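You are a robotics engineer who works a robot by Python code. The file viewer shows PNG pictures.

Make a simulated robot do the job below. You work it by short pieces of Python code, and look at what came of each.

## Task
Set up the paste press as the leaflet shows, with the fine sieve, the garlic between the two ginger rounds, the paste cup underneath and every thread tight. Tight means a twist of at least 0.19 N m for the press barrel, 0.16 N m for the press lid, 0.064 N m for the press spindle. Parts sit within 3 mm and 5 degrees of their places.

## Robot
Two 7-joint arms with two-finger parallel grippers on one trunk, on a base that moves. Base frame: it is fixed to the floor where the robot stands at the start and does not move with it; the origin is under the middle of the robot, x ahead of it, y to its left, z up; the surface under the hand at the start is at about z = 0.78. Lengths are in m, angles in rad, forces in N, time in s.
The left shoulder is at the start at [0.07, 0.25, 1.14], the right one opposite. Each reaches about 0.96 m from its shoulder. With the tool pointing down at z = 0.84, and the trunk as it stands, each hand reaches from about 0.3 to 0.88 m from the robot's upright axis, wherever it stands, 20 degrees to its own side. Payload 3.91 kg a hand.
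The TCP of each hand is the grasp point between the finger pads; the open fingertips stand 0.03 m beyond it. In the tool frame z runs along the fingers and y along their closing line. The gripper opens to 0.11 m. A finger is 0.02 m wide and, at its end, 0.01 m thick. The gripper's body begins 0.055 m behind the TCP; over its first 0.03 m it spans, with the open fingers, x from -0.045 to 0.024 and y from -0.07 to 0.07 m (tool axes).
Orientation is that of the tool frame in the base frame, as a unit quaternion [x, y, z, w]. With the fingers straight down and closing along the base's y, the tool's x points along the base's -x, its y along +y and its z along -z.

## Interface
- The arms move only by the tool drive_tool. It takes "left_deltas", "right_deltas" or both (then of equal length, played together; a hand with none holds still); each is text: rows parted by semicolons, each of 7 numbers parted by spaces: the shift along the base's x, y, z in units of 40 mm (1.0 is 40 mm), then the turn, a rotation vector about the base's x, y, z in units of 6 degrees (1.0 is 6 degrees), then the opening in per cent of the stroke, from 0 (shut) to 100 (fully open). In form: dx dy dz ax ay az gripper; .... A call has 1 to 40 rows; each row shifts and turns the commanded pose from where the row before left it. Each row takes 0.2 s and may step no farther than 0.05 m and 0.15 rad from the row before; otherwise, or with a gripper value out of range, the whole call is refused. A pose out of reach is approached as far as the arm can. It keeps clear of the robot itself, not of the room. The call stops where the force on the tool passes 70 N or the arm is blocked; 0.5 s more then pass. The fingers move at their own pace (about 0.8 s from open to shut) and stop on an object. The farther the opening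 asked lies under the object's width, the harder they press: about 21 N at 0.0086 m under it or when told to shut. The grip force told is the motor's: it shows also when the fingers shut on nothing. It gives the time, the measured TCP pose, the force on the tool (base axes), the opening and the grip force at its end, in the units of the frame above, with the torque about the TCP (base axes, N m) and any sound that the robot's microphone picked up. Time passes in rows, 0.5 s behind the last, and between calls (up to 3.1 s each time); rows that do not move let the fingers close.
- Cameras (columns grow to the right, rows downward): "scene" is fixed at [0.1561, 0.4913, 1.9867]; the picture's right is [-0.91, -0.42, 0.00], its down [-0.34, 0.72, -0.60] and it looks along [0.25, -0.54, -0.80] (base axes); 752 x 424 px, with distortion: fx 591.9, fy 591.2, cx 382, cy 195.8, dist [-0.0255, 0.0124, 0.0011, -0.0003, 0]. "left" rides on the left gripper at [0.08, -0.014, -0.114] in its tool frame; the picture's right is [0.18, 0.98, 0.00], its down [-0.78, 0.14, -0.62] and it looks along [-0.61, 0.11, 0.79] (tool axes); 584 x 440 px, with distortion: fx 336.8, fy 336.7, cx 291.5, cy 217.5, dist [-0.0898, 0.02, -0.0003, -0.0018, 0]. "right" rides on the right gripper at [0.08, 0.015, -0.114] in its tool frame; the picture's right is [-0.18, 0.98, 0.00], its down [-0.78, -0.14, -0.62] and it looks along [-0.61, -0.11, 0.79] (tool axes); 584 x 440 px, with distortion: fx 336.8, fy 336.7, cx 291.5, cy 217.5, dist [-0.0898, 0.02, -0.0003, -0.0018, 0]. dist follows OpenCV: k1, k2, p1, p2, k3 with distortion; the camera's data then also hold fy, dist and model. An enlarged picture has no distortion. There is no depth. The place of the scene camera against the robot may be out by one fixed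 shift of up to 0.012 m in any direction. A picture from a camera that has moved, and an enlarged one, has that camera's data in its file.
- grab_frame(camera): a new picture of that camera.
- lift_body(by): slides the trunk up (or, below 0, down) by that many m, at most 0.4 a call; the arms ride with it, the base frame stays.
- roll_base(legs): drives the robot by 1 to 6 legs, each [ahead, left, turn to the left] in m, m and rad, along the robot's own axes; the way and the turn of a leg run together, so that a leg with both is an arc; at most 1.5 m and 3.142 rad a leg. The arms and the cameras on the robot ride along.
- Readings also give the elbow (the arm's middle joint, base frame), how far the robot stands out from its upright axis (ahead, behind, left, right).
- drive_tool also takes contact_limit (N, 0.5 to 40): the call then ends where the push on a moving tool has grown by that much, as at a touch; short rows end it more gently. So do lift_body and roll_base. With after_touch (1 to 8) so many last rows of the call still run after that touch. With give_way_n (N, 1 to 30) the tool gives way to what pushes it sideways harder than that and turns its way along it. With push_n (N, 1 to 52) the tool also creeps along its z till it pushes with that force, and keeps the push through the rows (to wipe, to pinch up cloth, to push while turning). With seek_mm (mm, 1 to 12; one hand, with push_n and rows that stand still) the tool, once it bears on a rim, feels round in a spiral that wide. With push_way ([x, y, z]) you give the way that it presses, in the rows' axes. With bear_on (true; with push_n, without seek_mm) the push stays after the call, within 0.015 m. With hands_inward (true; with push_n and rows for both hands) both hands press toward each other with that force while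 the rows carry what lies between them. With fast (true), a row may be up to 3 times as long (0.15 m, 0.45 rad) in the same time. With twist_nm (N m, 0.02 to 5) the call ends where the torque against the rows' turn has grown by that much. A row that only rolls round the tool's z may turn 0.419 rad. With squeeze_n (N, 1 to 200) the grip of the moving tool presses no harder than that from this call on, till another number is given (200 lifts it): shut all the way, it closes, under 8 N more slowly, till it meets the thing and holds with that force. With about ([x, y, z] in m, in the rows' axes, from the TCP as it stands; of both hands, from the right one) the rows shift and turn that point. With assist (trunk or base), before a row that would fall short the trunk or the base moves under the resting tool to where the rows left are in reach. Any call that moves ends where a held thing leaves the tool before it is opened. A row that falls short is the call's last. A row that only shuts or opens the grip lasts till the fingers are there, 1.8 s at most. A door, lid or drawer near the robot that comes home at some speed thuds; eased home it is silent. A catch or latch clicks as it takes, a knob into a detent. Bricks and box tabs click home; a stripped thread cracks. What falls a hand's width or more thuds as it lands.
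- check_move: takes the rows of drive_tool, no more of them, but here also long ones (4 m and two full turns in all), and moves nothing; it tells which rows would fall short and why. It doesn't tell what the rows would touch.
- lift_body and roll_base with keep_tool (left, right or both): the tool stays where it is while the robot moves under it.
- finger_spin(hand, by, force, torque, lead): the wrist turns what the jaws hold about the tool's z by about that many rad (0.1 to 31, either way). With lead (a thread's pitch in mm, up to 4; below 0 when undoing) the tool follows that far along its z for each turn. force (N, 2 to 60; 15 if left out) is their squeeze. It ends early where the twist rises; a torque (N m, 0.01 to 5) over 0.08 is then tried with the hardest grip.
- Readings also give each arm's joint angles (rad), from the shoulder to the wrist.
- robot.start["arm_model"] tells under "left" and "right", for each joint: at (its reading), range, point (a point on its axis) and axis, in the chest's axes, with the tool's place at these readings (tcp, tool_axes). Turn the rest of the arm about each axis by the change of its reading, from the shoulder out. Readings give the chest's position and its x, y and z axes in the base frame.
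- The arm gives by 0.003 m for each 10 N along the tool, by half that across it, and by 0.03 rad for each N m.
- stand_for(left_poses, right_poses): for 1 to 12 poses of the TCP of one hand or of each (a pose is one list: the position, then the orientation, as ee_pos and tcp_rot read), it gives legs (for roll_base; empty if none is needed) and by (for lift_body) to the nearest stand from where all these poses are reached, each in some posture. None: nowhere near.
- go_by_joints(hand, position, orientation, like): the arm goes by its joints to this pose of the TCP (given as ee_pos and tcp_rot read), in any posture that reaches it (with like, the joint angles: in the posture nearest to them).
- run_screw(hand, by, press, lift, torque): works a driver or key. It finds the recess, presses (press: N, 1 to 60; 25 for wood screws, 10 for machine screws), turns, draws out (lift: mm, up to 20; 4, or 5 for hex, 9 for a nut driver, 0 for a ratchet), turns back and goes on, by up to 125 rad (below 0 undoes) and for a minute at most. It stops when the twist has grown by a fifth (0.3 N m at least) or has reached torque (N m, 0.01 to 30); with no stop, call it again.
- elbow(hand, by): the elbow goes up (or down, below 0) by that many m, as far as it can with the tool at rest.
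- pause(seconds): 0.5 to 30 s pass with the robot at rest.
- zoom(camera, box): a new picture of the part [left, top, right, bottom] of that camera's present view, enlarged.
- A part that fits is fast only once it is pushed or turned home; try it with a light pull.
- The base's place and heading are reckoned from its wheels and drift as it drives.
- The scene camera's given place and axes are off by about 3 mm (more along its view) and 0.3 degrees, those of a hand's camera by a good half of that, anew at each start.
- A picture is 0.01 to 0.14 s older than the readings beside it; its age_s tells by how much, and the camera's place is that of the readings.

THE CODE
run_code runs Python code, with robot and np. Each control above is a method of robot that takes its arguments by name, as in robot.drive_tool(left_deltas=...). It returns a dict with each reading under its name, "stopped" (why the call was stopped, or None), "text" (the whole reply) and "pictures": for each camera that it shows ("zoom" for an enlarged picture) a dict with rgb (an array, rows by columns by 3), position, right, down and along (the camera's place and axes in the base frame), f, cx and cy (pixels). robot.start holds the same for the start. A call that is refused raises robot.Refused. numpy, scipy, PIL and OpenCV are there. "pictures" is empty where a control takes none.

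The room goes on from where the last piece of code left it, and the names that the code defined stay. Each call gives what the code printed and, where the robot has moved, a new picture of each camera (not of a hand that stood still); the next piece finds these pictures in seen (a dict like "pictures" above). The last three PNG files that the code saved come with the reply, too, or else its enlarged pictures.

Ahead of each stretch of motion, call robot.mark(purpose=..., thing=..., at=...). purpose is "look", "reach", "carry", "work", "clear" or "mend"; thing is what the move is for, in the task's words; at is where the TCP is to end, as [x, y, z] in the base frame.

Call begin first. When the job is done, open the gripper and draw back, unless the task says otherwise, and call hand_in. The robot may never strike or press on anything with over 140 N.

Request:
begin()

```text
The code runs in /workdir/runs/start0.
clock: 0.0
left_ee_pos: [0.4946, -0.0759, 1.1032]
left_tcp_rot: [0.001, 1.0, 0.001, -0.001]
left_wrist_force: [0.7, 1.5, -0.8]
left_ft_torque: [0.02, -0.01, -0.01]
left_gripper_width: 0.1097
left_finger_force: 0.0
left_joint angles: [1.723, 0.136, -1.34, 1.646, -1.398, 1.805, -1.593]
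left_elbow: [0.4632, 0.2875, 1.2054]
right_ee_pos: [0.4185, -0.5205, 1.0681]
right_tcp_rot: [-0.002, 1.0, 0.001, 0.0]
right_wrist_force: [-0.1, 0.1, 0.0]
right_ft_torque: [0.0, 0.02, 0.0]
right_gripper_width: 0.1099
right_finger_force: 0.0
right_joint angles: [0.237, 1.871, -0.12, 1.99, 1.887, -1.562, 0.363]
right_elbow: [0.0618, -0.6363, 1.2568]
trunk travel left (down, up): [-0.575, 0.365]
robot x, y, heading: [-0.0005, 0.0015, 0.001]
stands out: [0.547, 0.29, 0.347, 0.714]
chest position: [0.0039, -0.0018, 1.1404]
chest axes: [[1.0, 0.0, -0.0031], [0.0, 1.0, 0.002], [0.0031, -0.002, 1.0]]
at 0 s; pictures: scene, right, left
```

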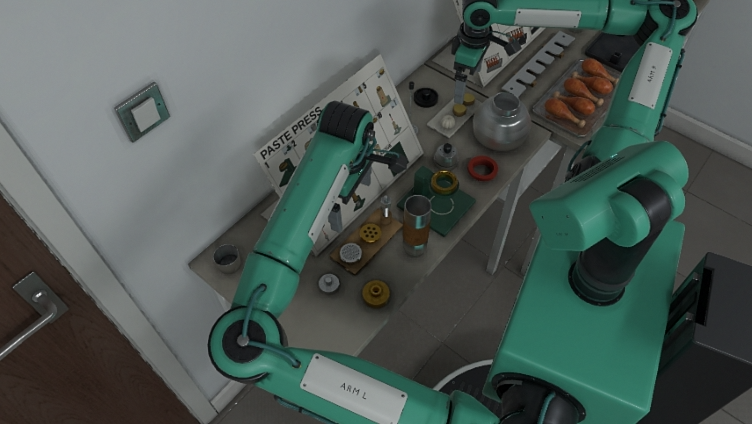

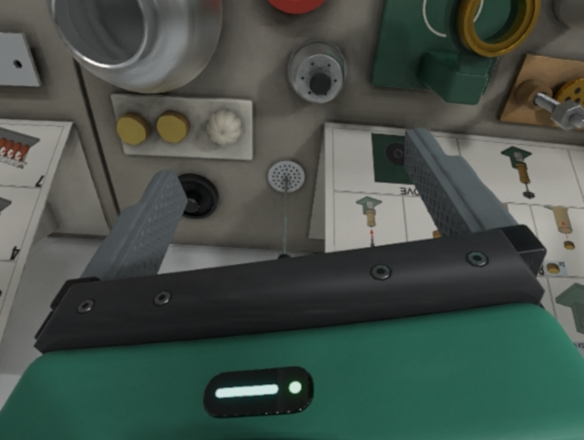

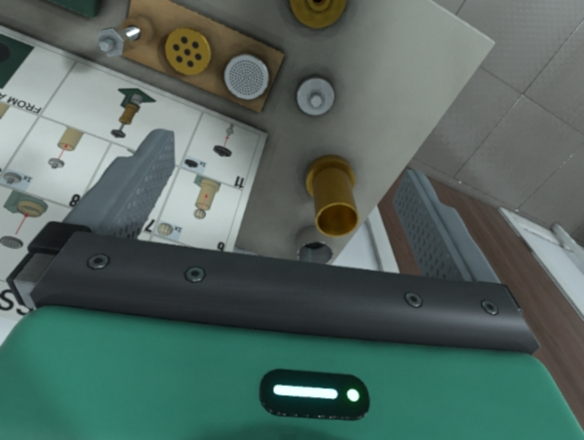

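```python
import cv2, json
from PIL import Image
print(robot.start.keys())
for k,v in robot.start['pictures'].items():
    print(k,{a:(b if a!='rgb' else b.shape) for a,b in v.items()})
print(robot.start['arm_model'])
z=robot.zoom(camera='scene',box=[240,40,440,260])
print(z['text'])
print({a:(b if a!='rgb' else b.shape) for a,b in z['pictures']['zoom'].items()})
z=robot.zoom(camera='scene',box=[300,130,520,320])
z=robot.zoom(camera='scene',box=[390,60,560,200])
```

```text
dict_keys(['stopped', 'text', 'clock', 'left_ee_pos', 'left_tcp_rot', 'left_wrist_force', 'left_ft_torque', 'left_gripper_width', 'left_finger_force', 'left_joint angles', 'left_elbow', 'right_ee_pos', 'right_tcp_rot', 'right_wrist_force', 'right_ft_torque', 'right_gripper_width', 'right_finger_force', 'right_joint angles', 'right_elbow', 'trunk travel left (down, up)', 'robot x, y, heading', 'stands out', 'chest position', 'chest axes', 'pictures', 'arm_model'])
scene {'position': array([0.1561, 0.4913, 1.9867]), 'right': array([-0.9058, -0.4237,  0.    ]), 'down': array([-0.3387,  0.7242, -0.6007]), 'along': array([ 0.2545, -0.5441, -0.7995]), 'f': 591.9, 'cx': 382.0, 'cy': 195.8, 'fy': 591.2, 'dist': array([-0.0255,  0.0124,  0.0011, -0.0003,  0.    ]), 'model': 'radial', 'age_s': 0.08, 'rgb': (424, 752, 3)}
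right {'position': array([ 0.3383, -0.5076,  1.1819]), 'right': array([1.765e-01, 9.843e-01, 6.000e-04]), 'down': array([ 0.7755, -0.1394,  0.6159]), 'along': array([ 0.6063, -0.1082, -0.7879]), 'f': 336.8, 'cx': 291.5, 'cy': 217.5, 'fy': 336.7, 'dist': array([-0.0898,  0.02  , -0.0003, -0.0018,  0.    ]), 'model': 'radial', 'age_s': 0.035, 'rgb': (440, 584, 3)}
left {'position': array([ 0.416 , -0.0891,  1.2164]), 'right': array([-0.1779,  0.9841,  0.0021]), 'down': array([0.7761, 0.1391, 0.615 ]), 'along': array([ 0.6049,  0.111 , -0.7885]), 'f': 336.8, 'cx': 291.5, 'cy': 217.5, 'fy': 336.7, 'dist': array([-0.0898,  0.02  , -0.0003, -0.0018,  0.    ]), 'model': 'radial', 'age_s': 0.044, 'rgb': (440, 584, 3)}
{'left': {'at': [1.72316, 0.13666, -1.34076, 1.64654, -1.39888, 1.80537, -1.59383], 'range': [[-1.15192, 2.96706], [-0.40143, 2.56563], [-2.56563, 2.56563], [0.03491, 2.51327], [-2.86234, 2.86234], [-2.00713, 2.00713], [-3.00197, 3.00197]], 'point': [[0.0664, 0.1767, 0.0002], [0.0664, 0.2523, 0.0], [0.1839, 0.2687, 0.0184], [0.4598, 0.2876, 0.0662], [0.482, 0.1738, 0.0975], [0.4874, -0.0706, 0.1568], [0.4877, -0.0708, 0.1018]], 'axis': [[0.0, -1.0, 0.002], [-0.1548, 0.002, 0.9879], [-0.9787, -0.1365, -0.1531], [0.1814, -0.2278, -0.9566], [-0.0214, 0.9717, -0.2355], [0.9997, 0.0232, 0.0052], [-0.0052, 0.003, 1.0]], 'slides': [False, False, False, False, False, False, False], 'tcp': [0.4884, -0.0712, -0.0332], 'tool_axes': [[-1.0, -0.0001, -0.0052], [-0.0001, 1.0, -0.003], [0.0052, -0.003, -1.0]]}, 'right': {'at': [0.23649, 1.87134, -0.1206, 1.9895, 1.88618, -1.56224, 0.3625], 'range': [[-1.15192, 2.96706], [-0.40143, 2.56563], [-2.56563, 2.56563], [0.03491, 2.51327], [-2.86234, 2.86234], [-2.00713, 2.00713], [-3.00197, 3.00197]], 'point': [[0.0664, -0.1721, 0.0009],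 [0.0664, -0.2477, 0.001], [0.058, -0.3622, 0.0358], [0.0581, -0.6302, 0.1193], [0.1756, -0.6058, 0.1251], [0.4107, -0.5163, 0.124], [0.411, -0.5165, 0.069]], 'axis': [[0.0, -1.0, 0.002], [-0.9714, -0.0005, -0.2374], [-0.0703, -0.9546, 0.2895], [-0.1082, 0.2958, 0.9491], [0.9346, 0.3558, -0.0043], [0.3558, -0.9345, 0.005], [0.0057, -0.0032, -1.0]], 'slides': [False, False, False, False, False, False, False], 'tcp': [0.4118, -0.5169, -0.066], 'tool_axes': [[-1.0, -0.0012, -0.0057], [-0.0012, 1.0, -0.0032], [0.0057, -0.0032, -1.0]]}}
1.90 times; it has an f, cx and cy of its own
{'position': array([0.1561, 0.4913, 1.9867]), 'right': array([-0.9058, -0.4237,  0.    ]), 'down': array([-0.3387,  0.7242, -0.6007]), 'along': array([ 0.2545, -0.5441, -0.7995]), 'f': 1126.8, 'cx': 456.2, 'cy': 298.1, 'age_s': 0.08, 'rgb': (421, 752, 3)}
at 0 s; pictures: 002_zoom.png, 003_zoom.png, 004_zoom.png
```

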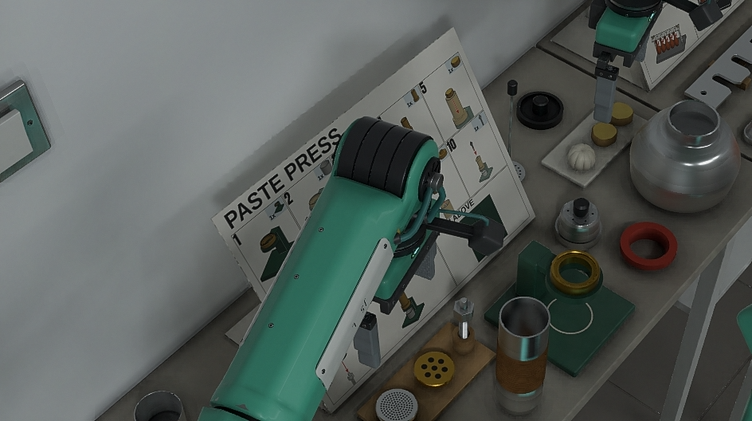

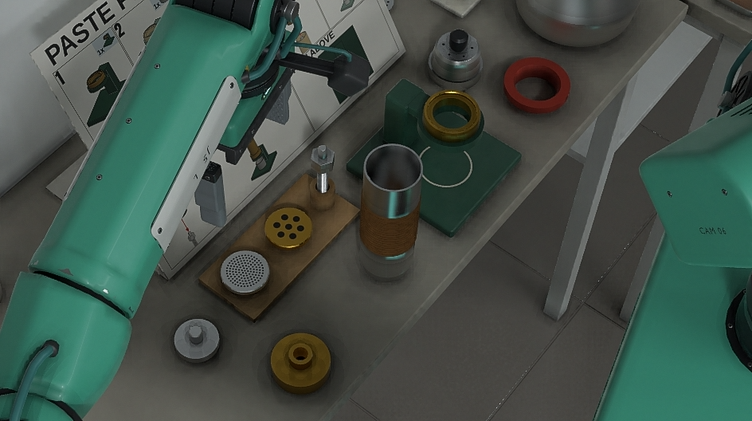

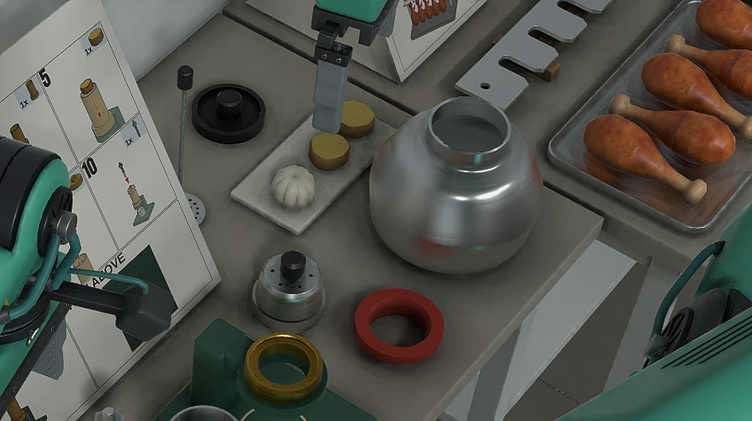

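```python
def zoom(cam,box):
    return robot.zoom(camera=cam,box=[int(b) for b in box])['pictures']['zoom']
def save(img,name):
    Image.fromarray(img).save(name)
a=zoom('left',[0,20,280,300]); save(a['rgb'][::-1,::-1].copy(),'a.png')
b=zoom('right',[310,100,584,300]); save(b['rgb'][::-1,::-1].copy(),'b.png')
c=zoom('left',[90,0,400,270]); save(c['rgb'][::-1,::-1].copy(),'c.png')
```

```text
at 0 s; pictures: a.png, b.png, c.png
```

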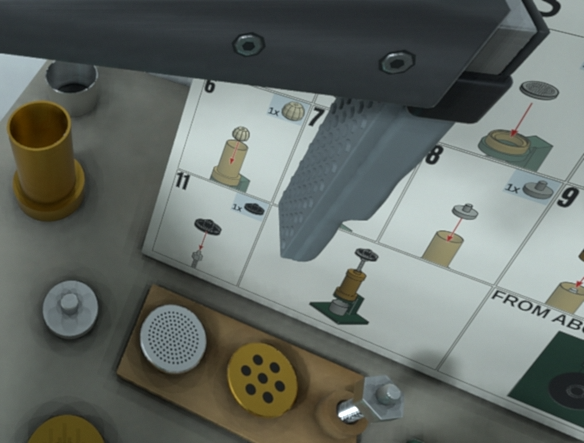

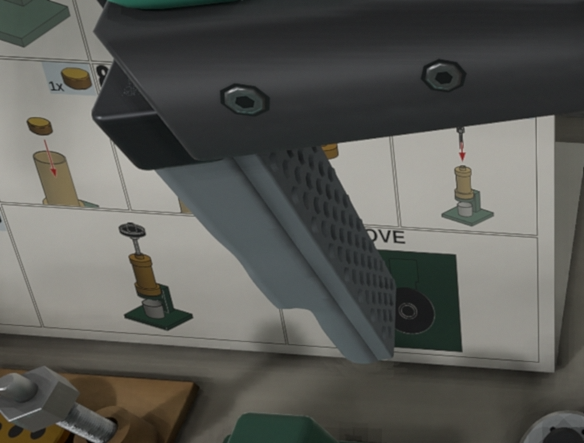

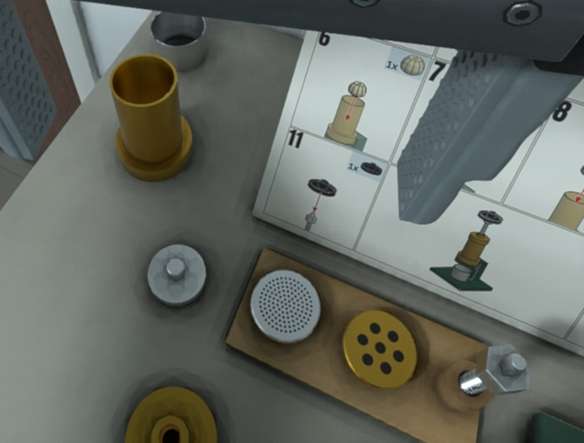

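```python
from scipy.spatial.transform import Rotation as R
np.set_printoptions(precision=4,suppress=True,linewidth=160)
def ray(p,u,v):
    fy=p.get('fy',p['f'])
    if p.get('dist') is not None:
        K=np.array([[p['f'],0,p['cx']],[0,fy,p['cy']],[0,0,1.]])
        x,y=cv2.undistortPoints(np.array([[[u,v]]],float),K,np.array(p['dist'],float))[0,0]
    else:
        x=(u-p['cx'])/p['f']; y=(v-p['cy'])/fy
    d=np.array(p['along'])+x*np.array(p['right'])+y*np.array(p['down'])
    return np.array(p['position'],float),d/np.linalg.norm(d)
def onz(p,u,v,z):
    o,d=ray(p,u,v); return o+d*(z-o[2])/d[2]
def proj(p,X):
    X=np.atleast_2d(X)-np.array(p['position'])
    c=np.stack([X@p['right'],X@p['down'],X@p['along']],1)
    x=c[:,0]/c[:,2]; y=c[:,1]/c[:,2]
    if p.get('dist') is not None:
        k1,k2,p1,p2,k3=p['dist']; r2=x*x+y*y; g=1+k1*r2+k2*r2**2+k3*r2**3
        x,y=x*g+2*p1*x*y+p2*(r2+2*x*x), y*g+p1*(r2+2*y*y)+2*p2*x*y
    return np.stack([p['cx']+p['f']*x,p['cy']+p.get('fy',p['f'])*y],1)
def tri(*obs):
    A=np.zeros((3,3));b=np.zeros(3);rs=[]
    for p,u,v in obs:
        o,d=ray(p,u,v);M=np.eye(3)-np.outer(d,d);A+=M;b+=M@o;rs.append((o,M))
    X=np.linalg.solve(A,b)
    return X,[round(float(np.linalg.norm(M@(X-o))),4) for o,M in rs]
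S0=robot.start['pictures']['scene'];L0=robot.start['pictures']['left'];R0=robot.start['pictures']['right']
print('fine',tri((S0,350.5,252),(L0,246,76)))
print('coarse',tri((S0,371,232),(L0,188,51)))
print('piston top',tri((S0,328,280),(L0,316,100)))
print('spindle top',tri((S0,386,197),(L0,104,45),(R0,578,122)))
print('garlic',tri((S0,448,121),(R0,225,127)))
print('g1',tri((S0,459,108),(R0,172,126)))
print('g2',tri((S0,469,97),(R0,132,128)))
print('wheel',tri((S0,426,94),(R0,193,196)))
print('ring',tri((S0,445,180),(R0,500,13)))
print('cup',tri((S0,226,254),(L0,316,250)))
print('barrel top',onz(L0,336,218,0.87),onz(L0,331,178,0.79))
print('lid',onz(S0,376,291,0.80))
print('tumbler',onz(S0,416,247,0.78))
print('leaflet', onz(S0,423,152,0.78),onz(S0,316,256,0.78),onz(L0,267,132,0.78),onz(R0,325,124,0.78))
print('table',onz(S0,551,133,0.78),onz(S0,380,330,0.78),onz(S0,188,264,0.78),onz(L0,494,42,0.78))
```

```text
fine (array([ 0.5231, -0.1197,  0.8308]), [0.0019, 0.0019])
coarse (array([ 0.5024, -0.181 ,  0.8434]), [0.0036, 0.0036])
piston top (array([ 0.5375, -0.0369,  0.8252]), [0.0021, 0.0021])
spindle top (array([ 0.4995, -0.2531,  0.886 ]), [0.0058, 0.0059, 0.0008])
garlic (array([ 0.4725, -0.6072,  0.824 ]), [0.0009, 0.0009])
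g1 (array([ 0.4616, -0.6664,  0.8237]), [0.0005, 0.0005])
g2 (array([ 0.4485, -0.7033,  0.8398]), [0.0006, 0.0006])
wheel (array([ 0.5645, -0.6811,  0.8182]), [0.0041, 0.0041])
ring (array([ 0.3898, -0.3553,  0.897 ]), [0.0013, 0.0013])
cup (array([0.767 , 0.0115, 0.8387]), [0.0043, 0.0043])
barrel top [0.6723 0.0172 0.87  ] [0.6601 0.0152 0.79  ]
lid [ 0.433 -0.069  0.8  ]
tumbler [ 0.4014 -0.2254  0.78  ]
leaflet [ 0.5027 -0.5111  0.78  ] [ 0.6062 -0.1019  0.78  ] [ 0.6097 -0.0874  0.78  ] [ 0.5086 -0.4952  0.78  ]
table [ 0.2074 -0.7272  0.78  ] [0.389  0.0037 0.78  ] [0.8685 0.0452 0.78  ] [0.4405 0.1674 0.78  ]
at 0 s; pictures: none, as the robot has not moved
```

```python
ST={'last':robot.start}
GR={'left':100.,'right':100.}
def upd(r):
    if 'left_ee_pos' in r or 'right_ee_pos' in r:
        d=dict(ST['last']); d.update(r); ST['last']=d
    return r
def pos(h): return np.array(ST['last'][h+'_ee_pos'],float)
def rot(h): return R.from_quat(ST['last'][h+'_tcp_rot'])
def Rd(yaw=0,pitch=0,roll=0):
    # fingers down; yaw about base z (deg); pitch>0 tips the fingers forward (along the yawed +x)
    return R.from_euler('z',yaw,degrees=True)*R.from_euler('y',-pitch,degrees=True)*R.from_euler('x',roll,degrees=True)*R.from_quat([0,1,0,0])
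def fmt(rows): return '; '.join(' '.join('%.4f'%x for x in r) for r in rows)
def path(h,wps,step=0.04,ang=0.13,p0=None,r0=None,g0=None,ease=True):
    # wps: list of (pos, rot or None, grip or None); returns poses per row
    p=pos(h) if p0 is None else np.array(p0,float); r=rot(h) if r0 is None else r0; g=GR[h] if g0 is None else g0
    P=[p];Q=[r];G=[g];T=[0.]
    for w in wps:
        w=list(w)+[None]*(4-len(w))
        pp=P[-1] if w[0] is None else np.array(w[0],float); rr=Q[-1] if w[1] is None else w[1]; gg=G[-1] if w[2] is None else w[2]
        st=step if w[3] is None else w[3]
        t=max(np.linalg.norm(pp-P[-1])/st,(rr*Q[-1].inv()).magnitude()/ang,1e-3)
        P.append(pp);Q.append(rr);G.append(gg);T.append(T[-1]+t)
    T=np.array(T);tot=T[-1]
    n=max(1,int(np.ceil(tot+(1 if ease and tot>2 else 0))))
    w=np.ones(n)
    if ease and n>=4: w[0]=0.5;w[-1]=0.5
    s=np.cumsum(w)/w.sum()*tot
    out=[]
    for t in s:
        i=min(max(np.searchsorted(T,t-1e-9),1),len(T)-1);a=(t-T[i-1])/(T[i]-T[i-1])
        out.append((P[i-1]+a*(P[i]-P[i-1]),R.from_rotvec(a*(Q[i]*Q[i-1].inv()).as_rotvec())*Q[i-1],G[i-1]+a*(G[i]-G[i-1])))
    rows=[];pp,rr=p,r
    for a,b,c in out:
        rows.append(list((a-pp)/0.04)+list(np.degrees((b*rr.inv()).as_rotvec())/6)+[min(100,max(0,c))]);pp,rr=a,b
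    return rows
def rep(r,hs=('left','right')):
    s='stopped: %s | clock %s'%(r.get('stopped'),r.get('clock'))
    for h in hs:
        if h+'_ee_pos' in r:
            z=R.from_quat(r[h+'_tcp_rot']); e=(z*R.from_quat([0,1,0,0]).inv()).as_euler('ZYX',degrees=True)
            s+='\n %s pos %s ypr %s F %s T %s w %s grip %s\n   q %s elbow %s'%(h,r[h+'_ee_pos'],e.round(2),r[h+'_wrist_force'],r[h+'_ft_torque'],r[h+'_gripper_width'],r[h+'_finger_force'],r.get(h+'_joint angles'),r.get(h+'_elbow'))
    for k in r:
        if 'sound' in k or 'heard' in k: s+='\n %s: %s'%(k,r[k])
    print(s)
def drive(left=None,right=None,quiet=False,**kw):
    if left is not None and right is not None:
        n=max(len(left),len(right))
        left=left+[[0]*6+[left[-1][6]]]*(n-len(left)); right=right+[[0]*6+[right[-1][6]]]*(n-len(right))
    a={}
    if left is not None: a['left_deltas']=fmt(left)
    if right is not None: a['right_deltas']=fmt(right)
    r=upd(robot.drive_tool(**a,**kw))
    if left is not None: GR['left']=left[-1][6]
    if right is not None: GR['right']=right[-1][6]
    if not quiet: rep(r,[h for h,x in (('left',left),('right',right)) if x is not None])
    return r
def go(h,wps,step=0.04,ang=0.13,**kw):
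    return drive(**{h:path(h,wps,step,ang)},**kw)
def chk(h,wps):
    r=robot.check_move(**{h+'_deltas':fmt(path(h,wps))}); print(r['text']); return r
chk('left',[([0.63,0.11,1.08],Rd(-14),100)])
robot.mark(purpose='look',thing='leaflet and paste cup',at=[0.63,0.11,1.08])
r=go('left',[([0.63,0.11,1.08],Rd(-14),100)])
print(r['text'])
```

```text
every row is in reach
stopped: None | clock 2.5
 left pos [0.63, 0.1122, 1.0793] ypr [-13.78   0.     0.  ] F [-0.6, 0.1, 0.0] T [-0.03, 0.03, 0.01] w 0.1097 grip 0.1
   q [1.74, 0.487, -1.478, 1.517, -1.428, 1.745, -2.332] elbow [0.4272, 0.4202, 1.1999]
clock: 2.5
left_ee_pos: [0.63, 0.1122, 1.0793]
left_tcp_rot: [0.12, 0.993, 0.0, 0.0]
left_wrist_force: [-0.6, 0.1, 0.0]
left_ft_torque: [-0.03, 0.03, 0.01]
left_gripper_width: 0.1097
left_finger_force: 0.1
left_joint angles: [1.74, 0.487, -1.478, 1.517, -1.428, 1.745, -2.332]
left_elbow: [0.4272, 0.4202, 1.1999]
right_ee_pos: [0.4188, -0.5208, 1.0679]
right_tcp_rot: [-0.002, 1.0, 0.001, -0.001]
right_wrist_force: [0.3, 0.8, 0.4]
right_ft_torque: [0.01, 0.02, -0.04]
right_gripper_width: 0.1099
right_finger_force: 0.1
right_joint angles: [0.239, 1.869, -0.124, 1.986, 1.885, -1.562, 0.36]
right_elbow: [0.0633, -0.6361, 1.2581]
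left joints allow a turn about the tool's z of: [0.524, -5.411]
trunk travel left (down, up): [-0.575, 0.365]
robot x, y, heading: [-0.0005, 0.0015, 0.001]
stands out: [0.683, 0.29, 0.493, 0.713]
chest position: [0.0044, -0.0013, 1.1402]
chest axes: [[1.0, 0.0001, -0.0033], [-0.0001, 1.0, 0.0013], [0.0033, -0.0013, 1.0]]
at 2 s; pictures: scene, left
```

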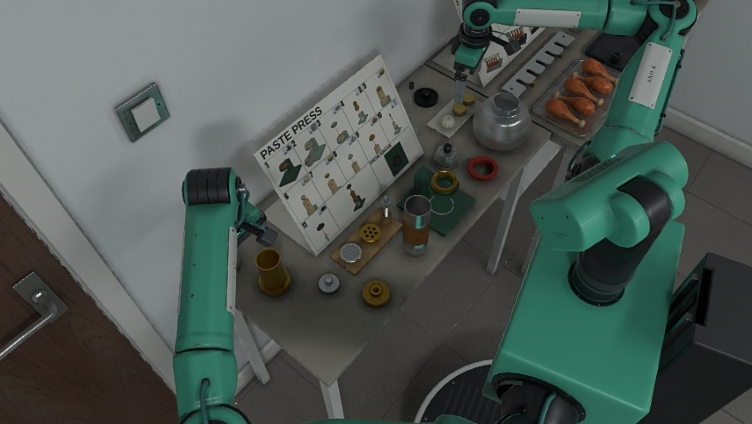

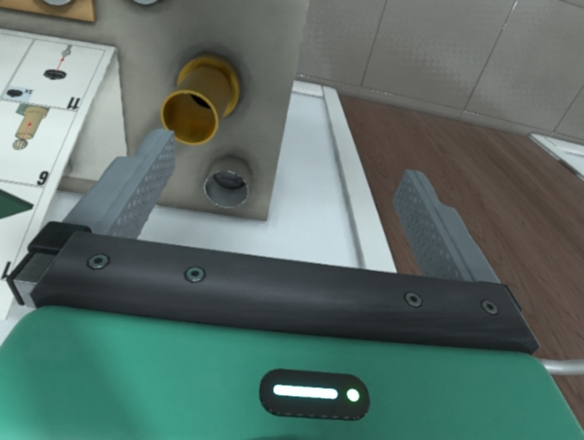

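```python
S1=seen['scene'];L1=seen['left']
# leaflet corners in the scene picture
cs=[(254,154),(381,54),(423,152),(316,256)]
def ray2zoom(zp,p,u,v):
    o,d=ray(p,u,v); return proj(zp,o+d)[0]
W,H=2100,1500
canvas=np.zeros((H,W,3),np.float32);wt=np.zeros((H,W,1),np.float32)
for cx,cy in [(290,150),(335,115),(385,90),(310,190),(355,155),(400,130),(325,230),(370,190)]:
    zp=zoom('scene',[cx-62,cy-35,cx+63,cy+35])
    src=np.float32([ray2zoom(zp,S1,*c) for c in cs]);dst=np.float32([[20,20],[W-20,20],[W-20,H-20],[20,H-20]])
    M=cv2.getPerspectiveTransform(src,dst)
    im=cv2.warpPerspective(zp['rgb'].astype(np.float32),M,(W,H),flags=cv2.INTER_CUBIC)
    m=np.zeros(zp['rgb'].shape[:2],np.float32);m[4:-4,4:-4]=1
    m=cv2.warpPerspective(m,M,(W,H))[...,None]
    canvas+=im*m;wt+=m
im=np.clip(canvas/np.maximum(wt,1e-3)*1.4,0,255).astype(np.uint8)
save(cv2.resize(im,(1400,1000),interpolation=cv2.INTER_AREA),'a.png')
save(im[100:750,:1300],'b.png');save(im[100:1100,850:],'c.png')
LEAF=im
```

```text
at 2 s; pictures: a.png, b.png, c.png
```

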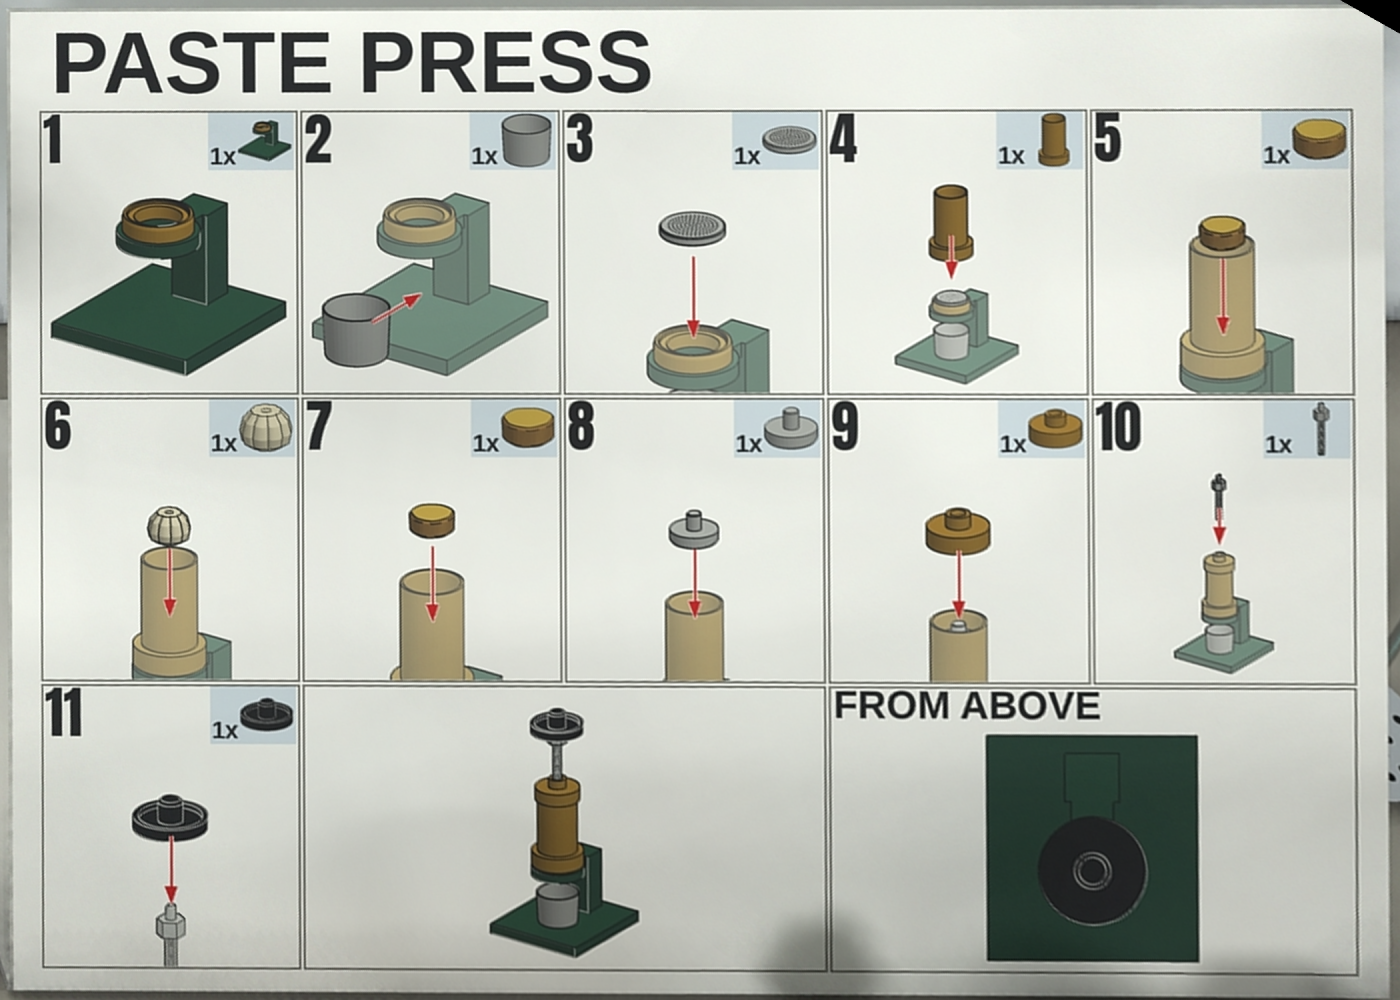

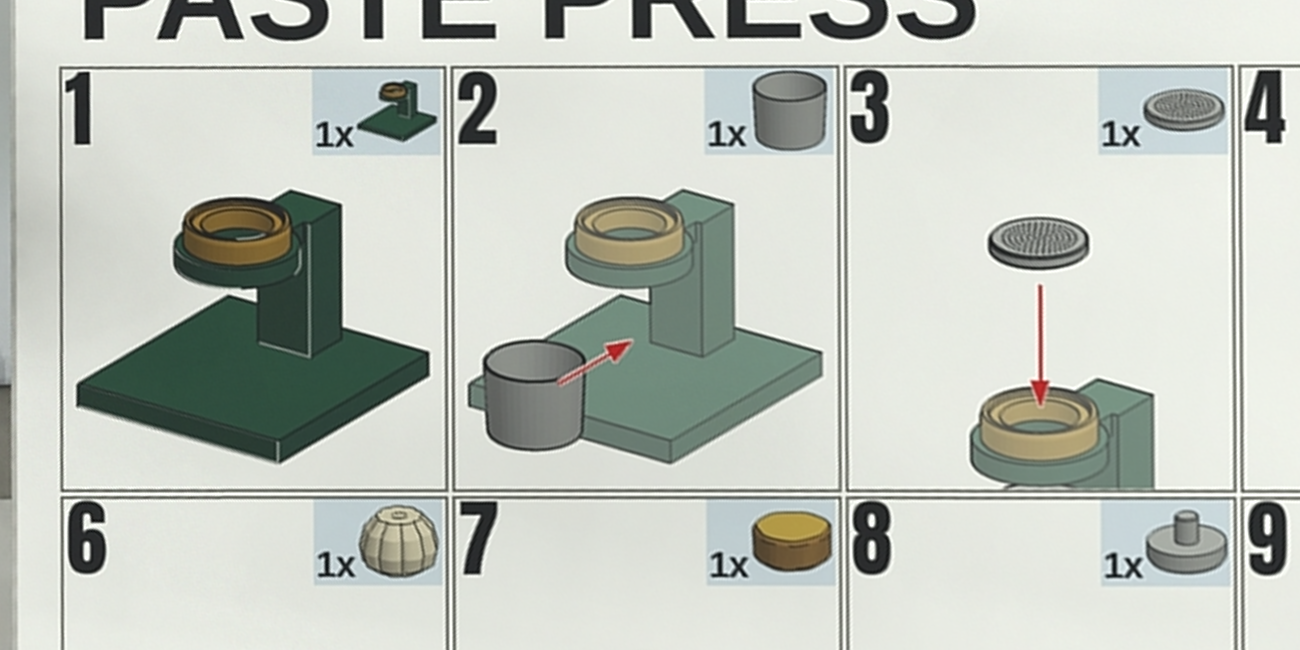

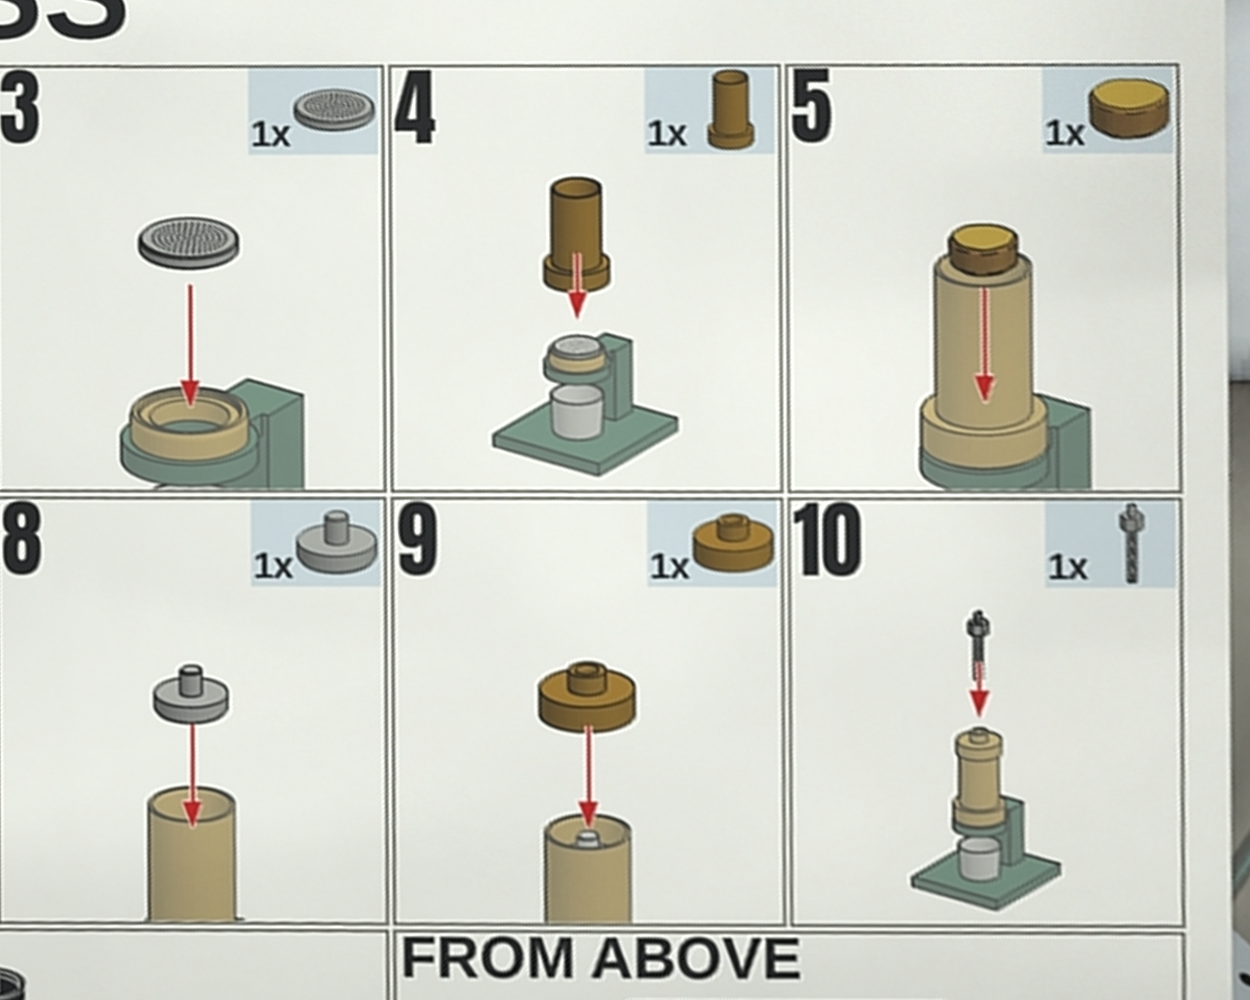

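```python
def zs(cx,cy): return zoom('scene',[cx-62,cy-35,cx+63,cy+35])
def up(p,name,k=2,gain=1.4):
    im=cv2.resize(p['rgb'],None,fx=k,fy=k,interpolation=cv2.INTER_CUBIC)
    save(np.clip(im*gain,0,255).astype(np.uint8),name)
Zst=zs(440,200);Zsv=zs(362,232);Zlid=zs(345,285)
up(Zst,'a.png');up(Zsv,'b.png');up(Zlid,'c.png')
```

```text
at 2 s; pictures: a.png, b.png, c.png
```

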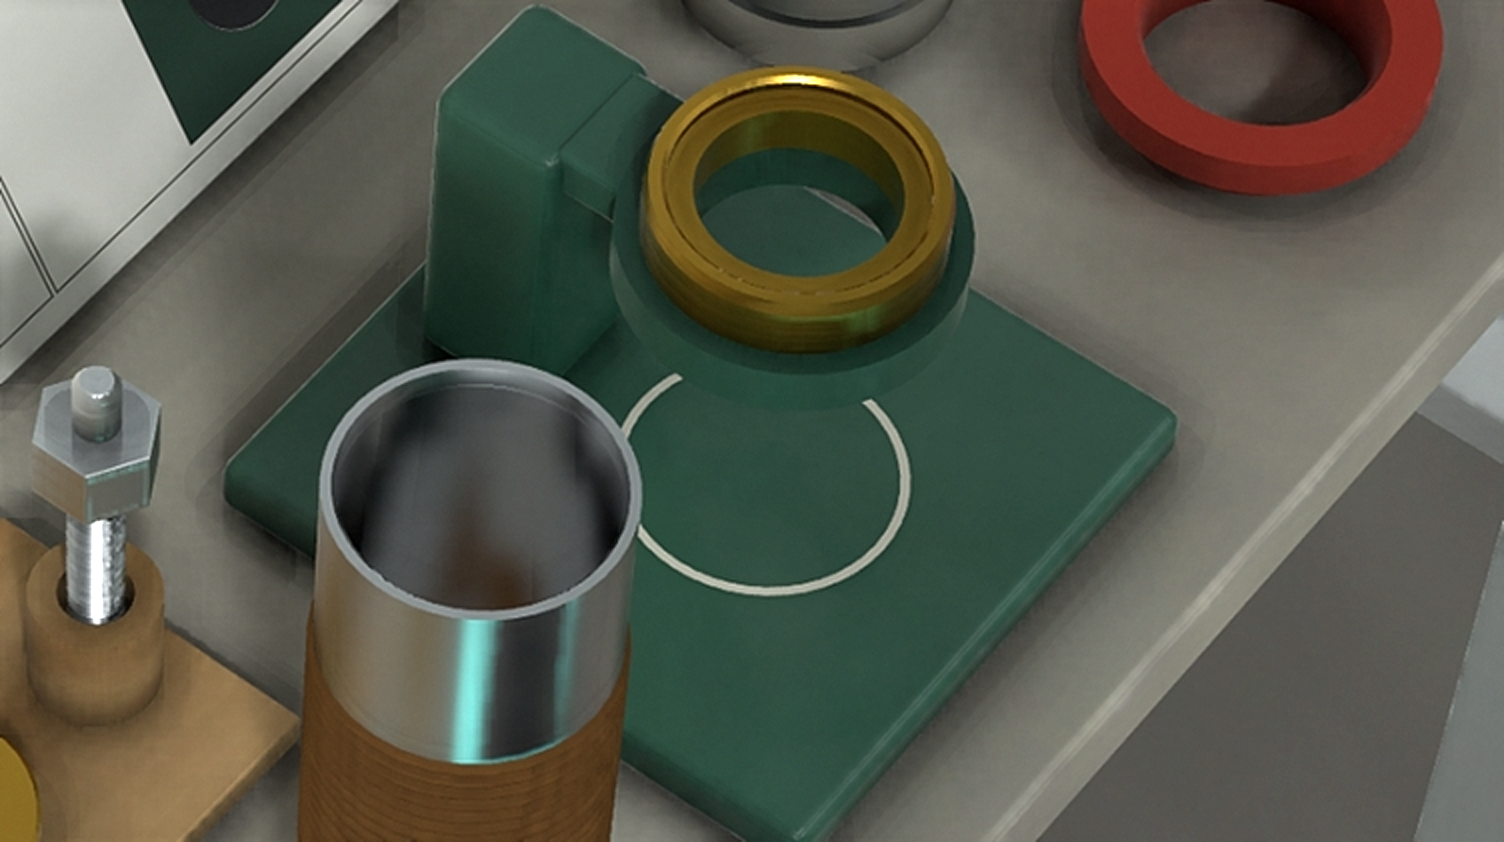

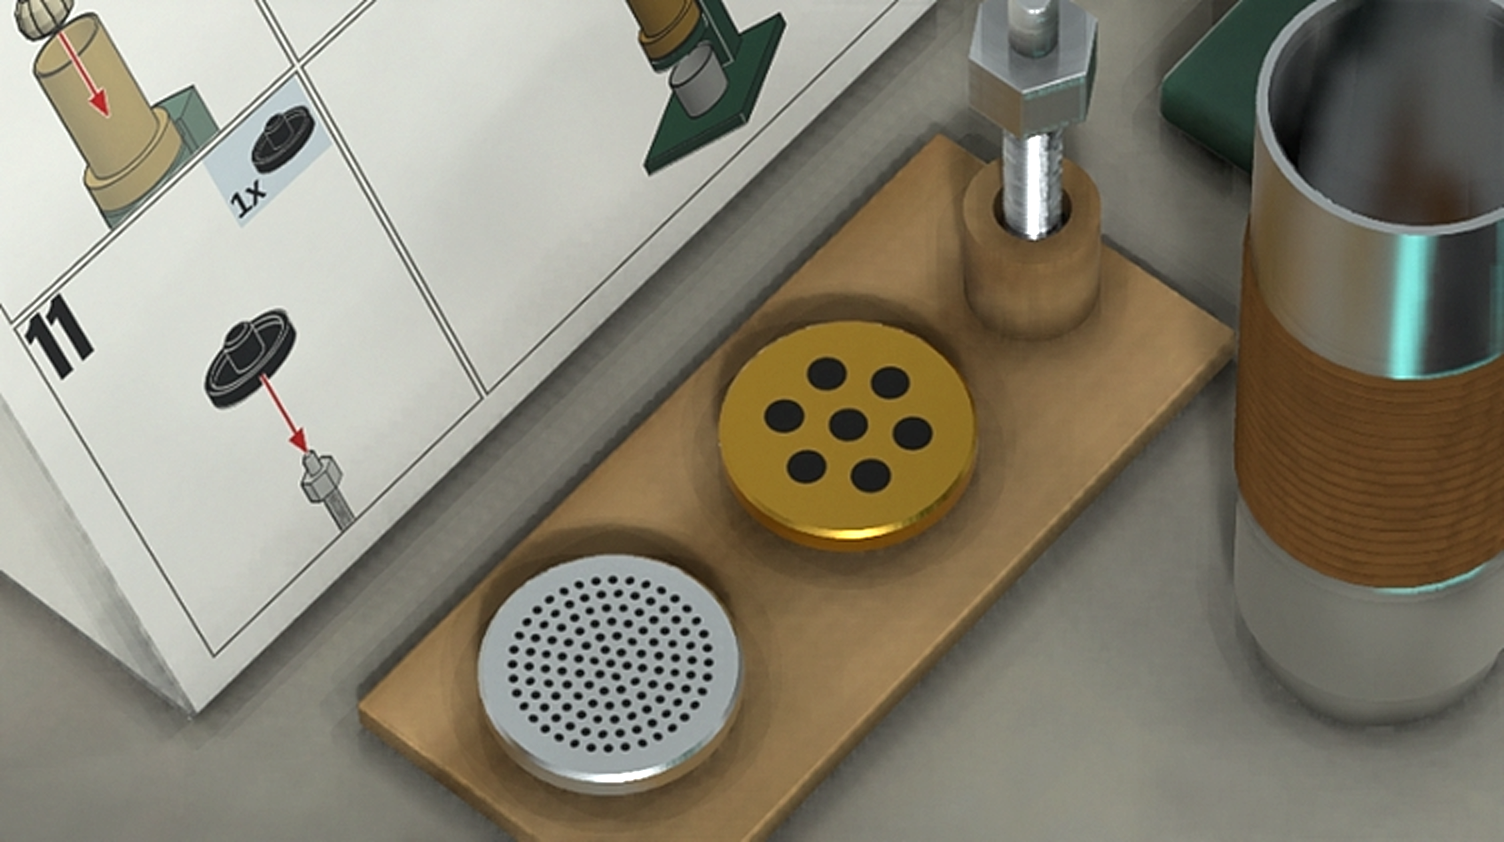

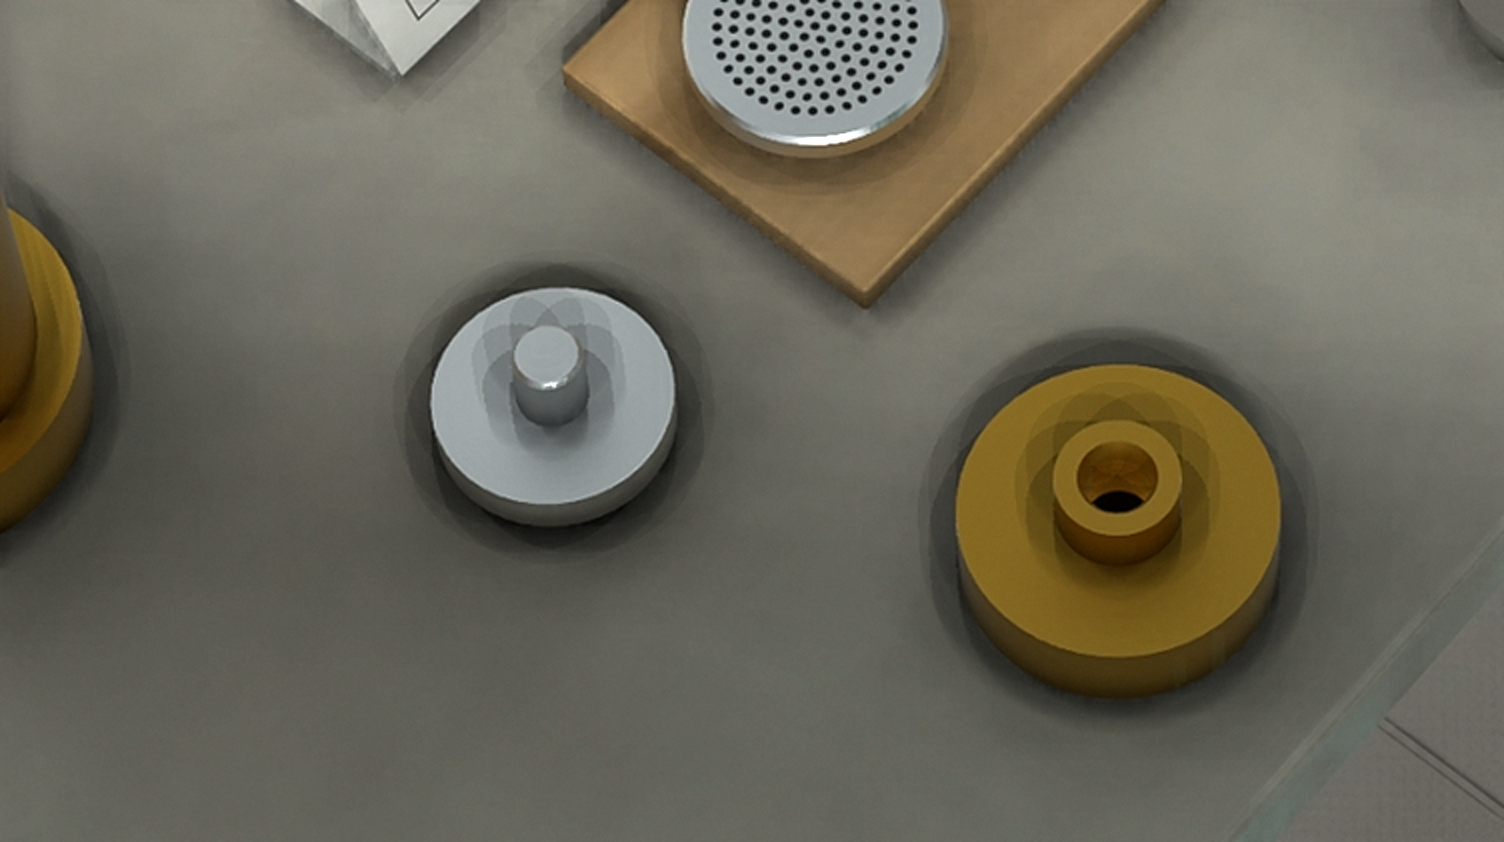

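```python
Rst=zoom('right',[365,0,584,165]);Rg=zoom('right',[100,80,320,245]);Lc=zoom('left',[110,40,340,225])
up(Rst,'a.png');up(Rg,'b.png');up(Lc,'c.png')
for p in (Rst,Rg,Lc): print({a:b for a,b in p.items() if a!='rgb'},p['rgb'].shape)
```

```text
{'position': array([ 0.3387, -0.5081,  1.1818]), 'right': array([0.1764, 0.9843, 0.0015]), 'down': array([ 0.7762, -0.14  ,  0.6148]), 'along': array([ 0.6054, -0.1074, -0.7887]), 'f': 791.8, 'cx': -174.2, 'cy': 564.4, 'age_s': 0.041} (443, 584, 3)
{'position': array([ 0.3387, -0.5081,  1.1818]), 'right': array([0.1764, 0.9843, 0.0015]), 'down': array([ 0.7762, -0.14  ,  0.6148]), 'along': array([ 0.6054, -0.1074, -0.7887]), 'f': 862.2, 'cx': 509.5, 'cy': 368.3, 'age_s': 0.041} (443, 584, 3)
{'position': array([0.5493, 0.1172, 1.1949]), 'right': array([ 0.0616,  0.9981, -0.0012]), 'down': array([ 0.7879, -0.0479,  0.6138]), 'along': array([ 0.6126, -0.0387, -0.7894]), 'f': 769.9, 'cx': 451.6, 'cy': 425.1, 'age_s': 0.016} (443, 584, 3)
at 2 s; pictures: a.png, b.png, c.png
```

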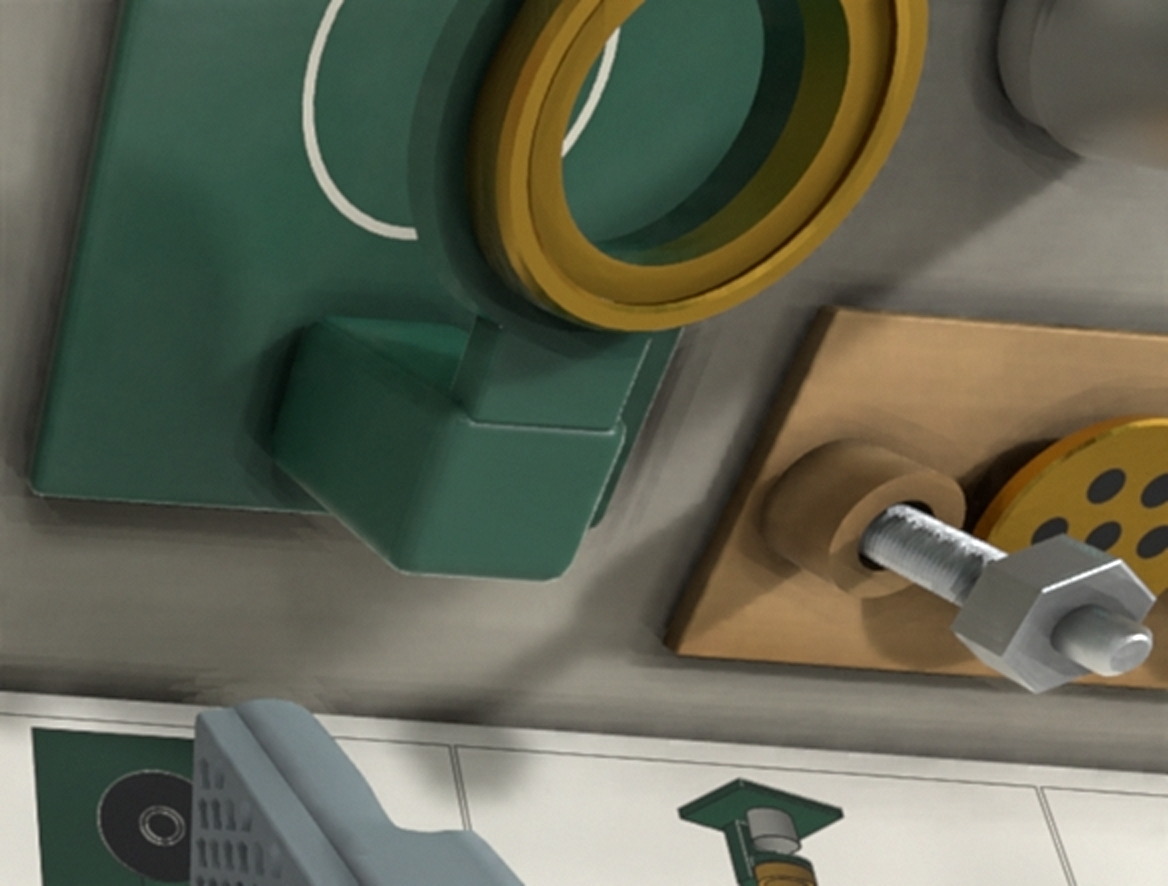

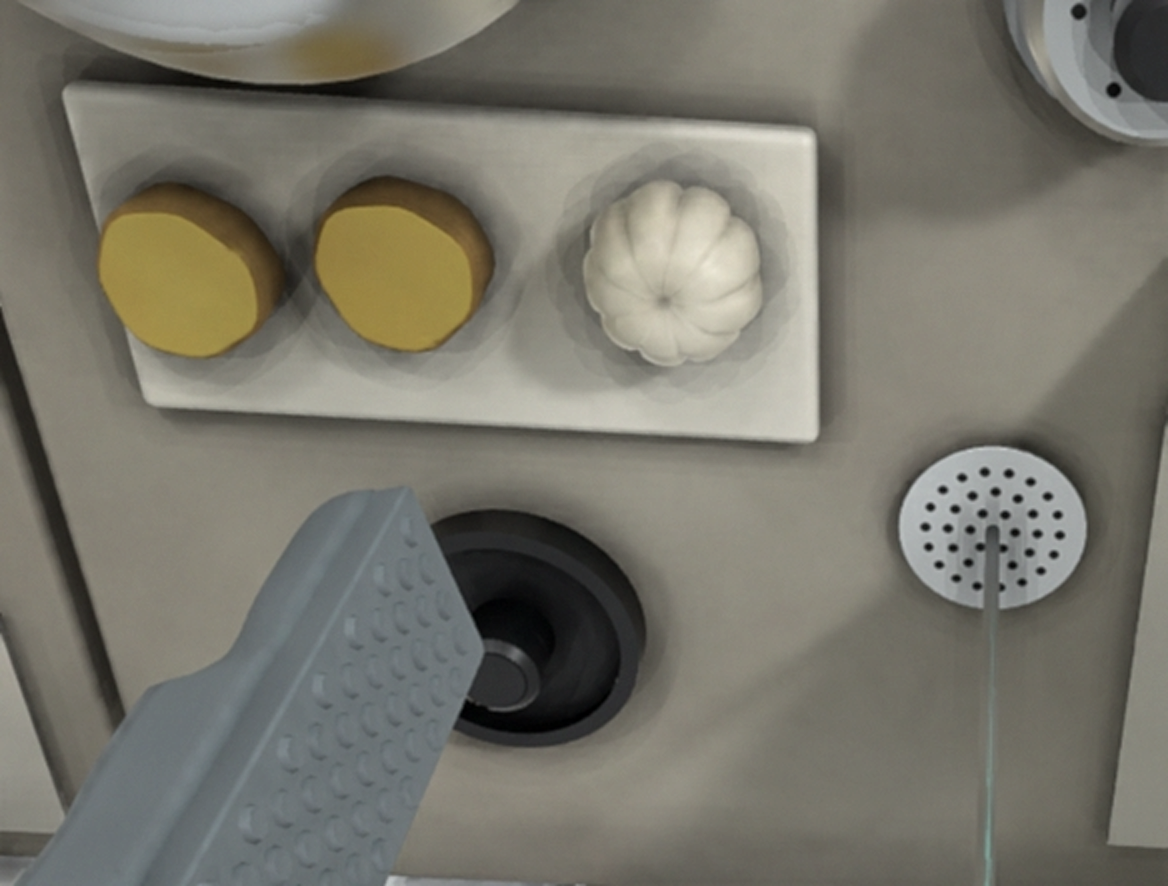

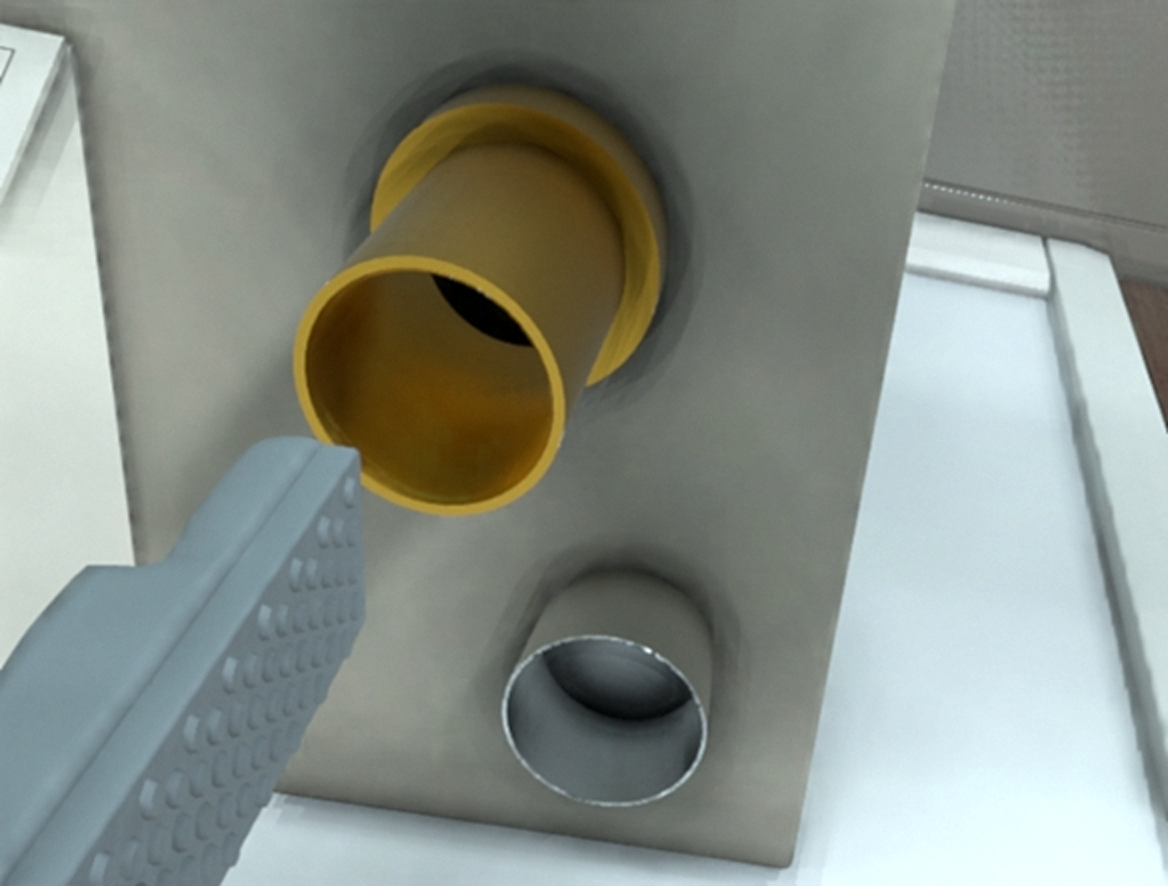

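```python
Zg=zs(445,108);Zb=zs(285,268)
up(Zg,'a.png');up(Zb,'b.png')
def sub(p,box,k):
    # enlarged crop of a stored picture, with camera data to match
    l,t,r_,b=box
    q=dict(p); q['rgb']=cv2.resize(p['rgb'][t:b,l:r_],None,fx=k,fy=k,interpolation=cv2.INTER_CUBIC)
    q['f']=p['f']*k; q['fy']=p.get('fy',p['f'])*k; q['cx']=(p['cx']-l+0.5)*k-0.5; q['cy']=(p['cy']-t+0.5)*k-0.5
    return q
def big(p,k=2): return sub(p,[0,0,p['rgb'].shape[1],p['rgb'].shape[0]],k)
def show(p,name,gain=1.3): save(np.clip(p['rgb']*gain,0,255).astype(np.uint8),name)
L0a=sub(L0,[80,0,380,270],5); show(L0a,'c.png',1.1)
```

```text
at 2 s; pictures: a.png, b.png, c.png
```

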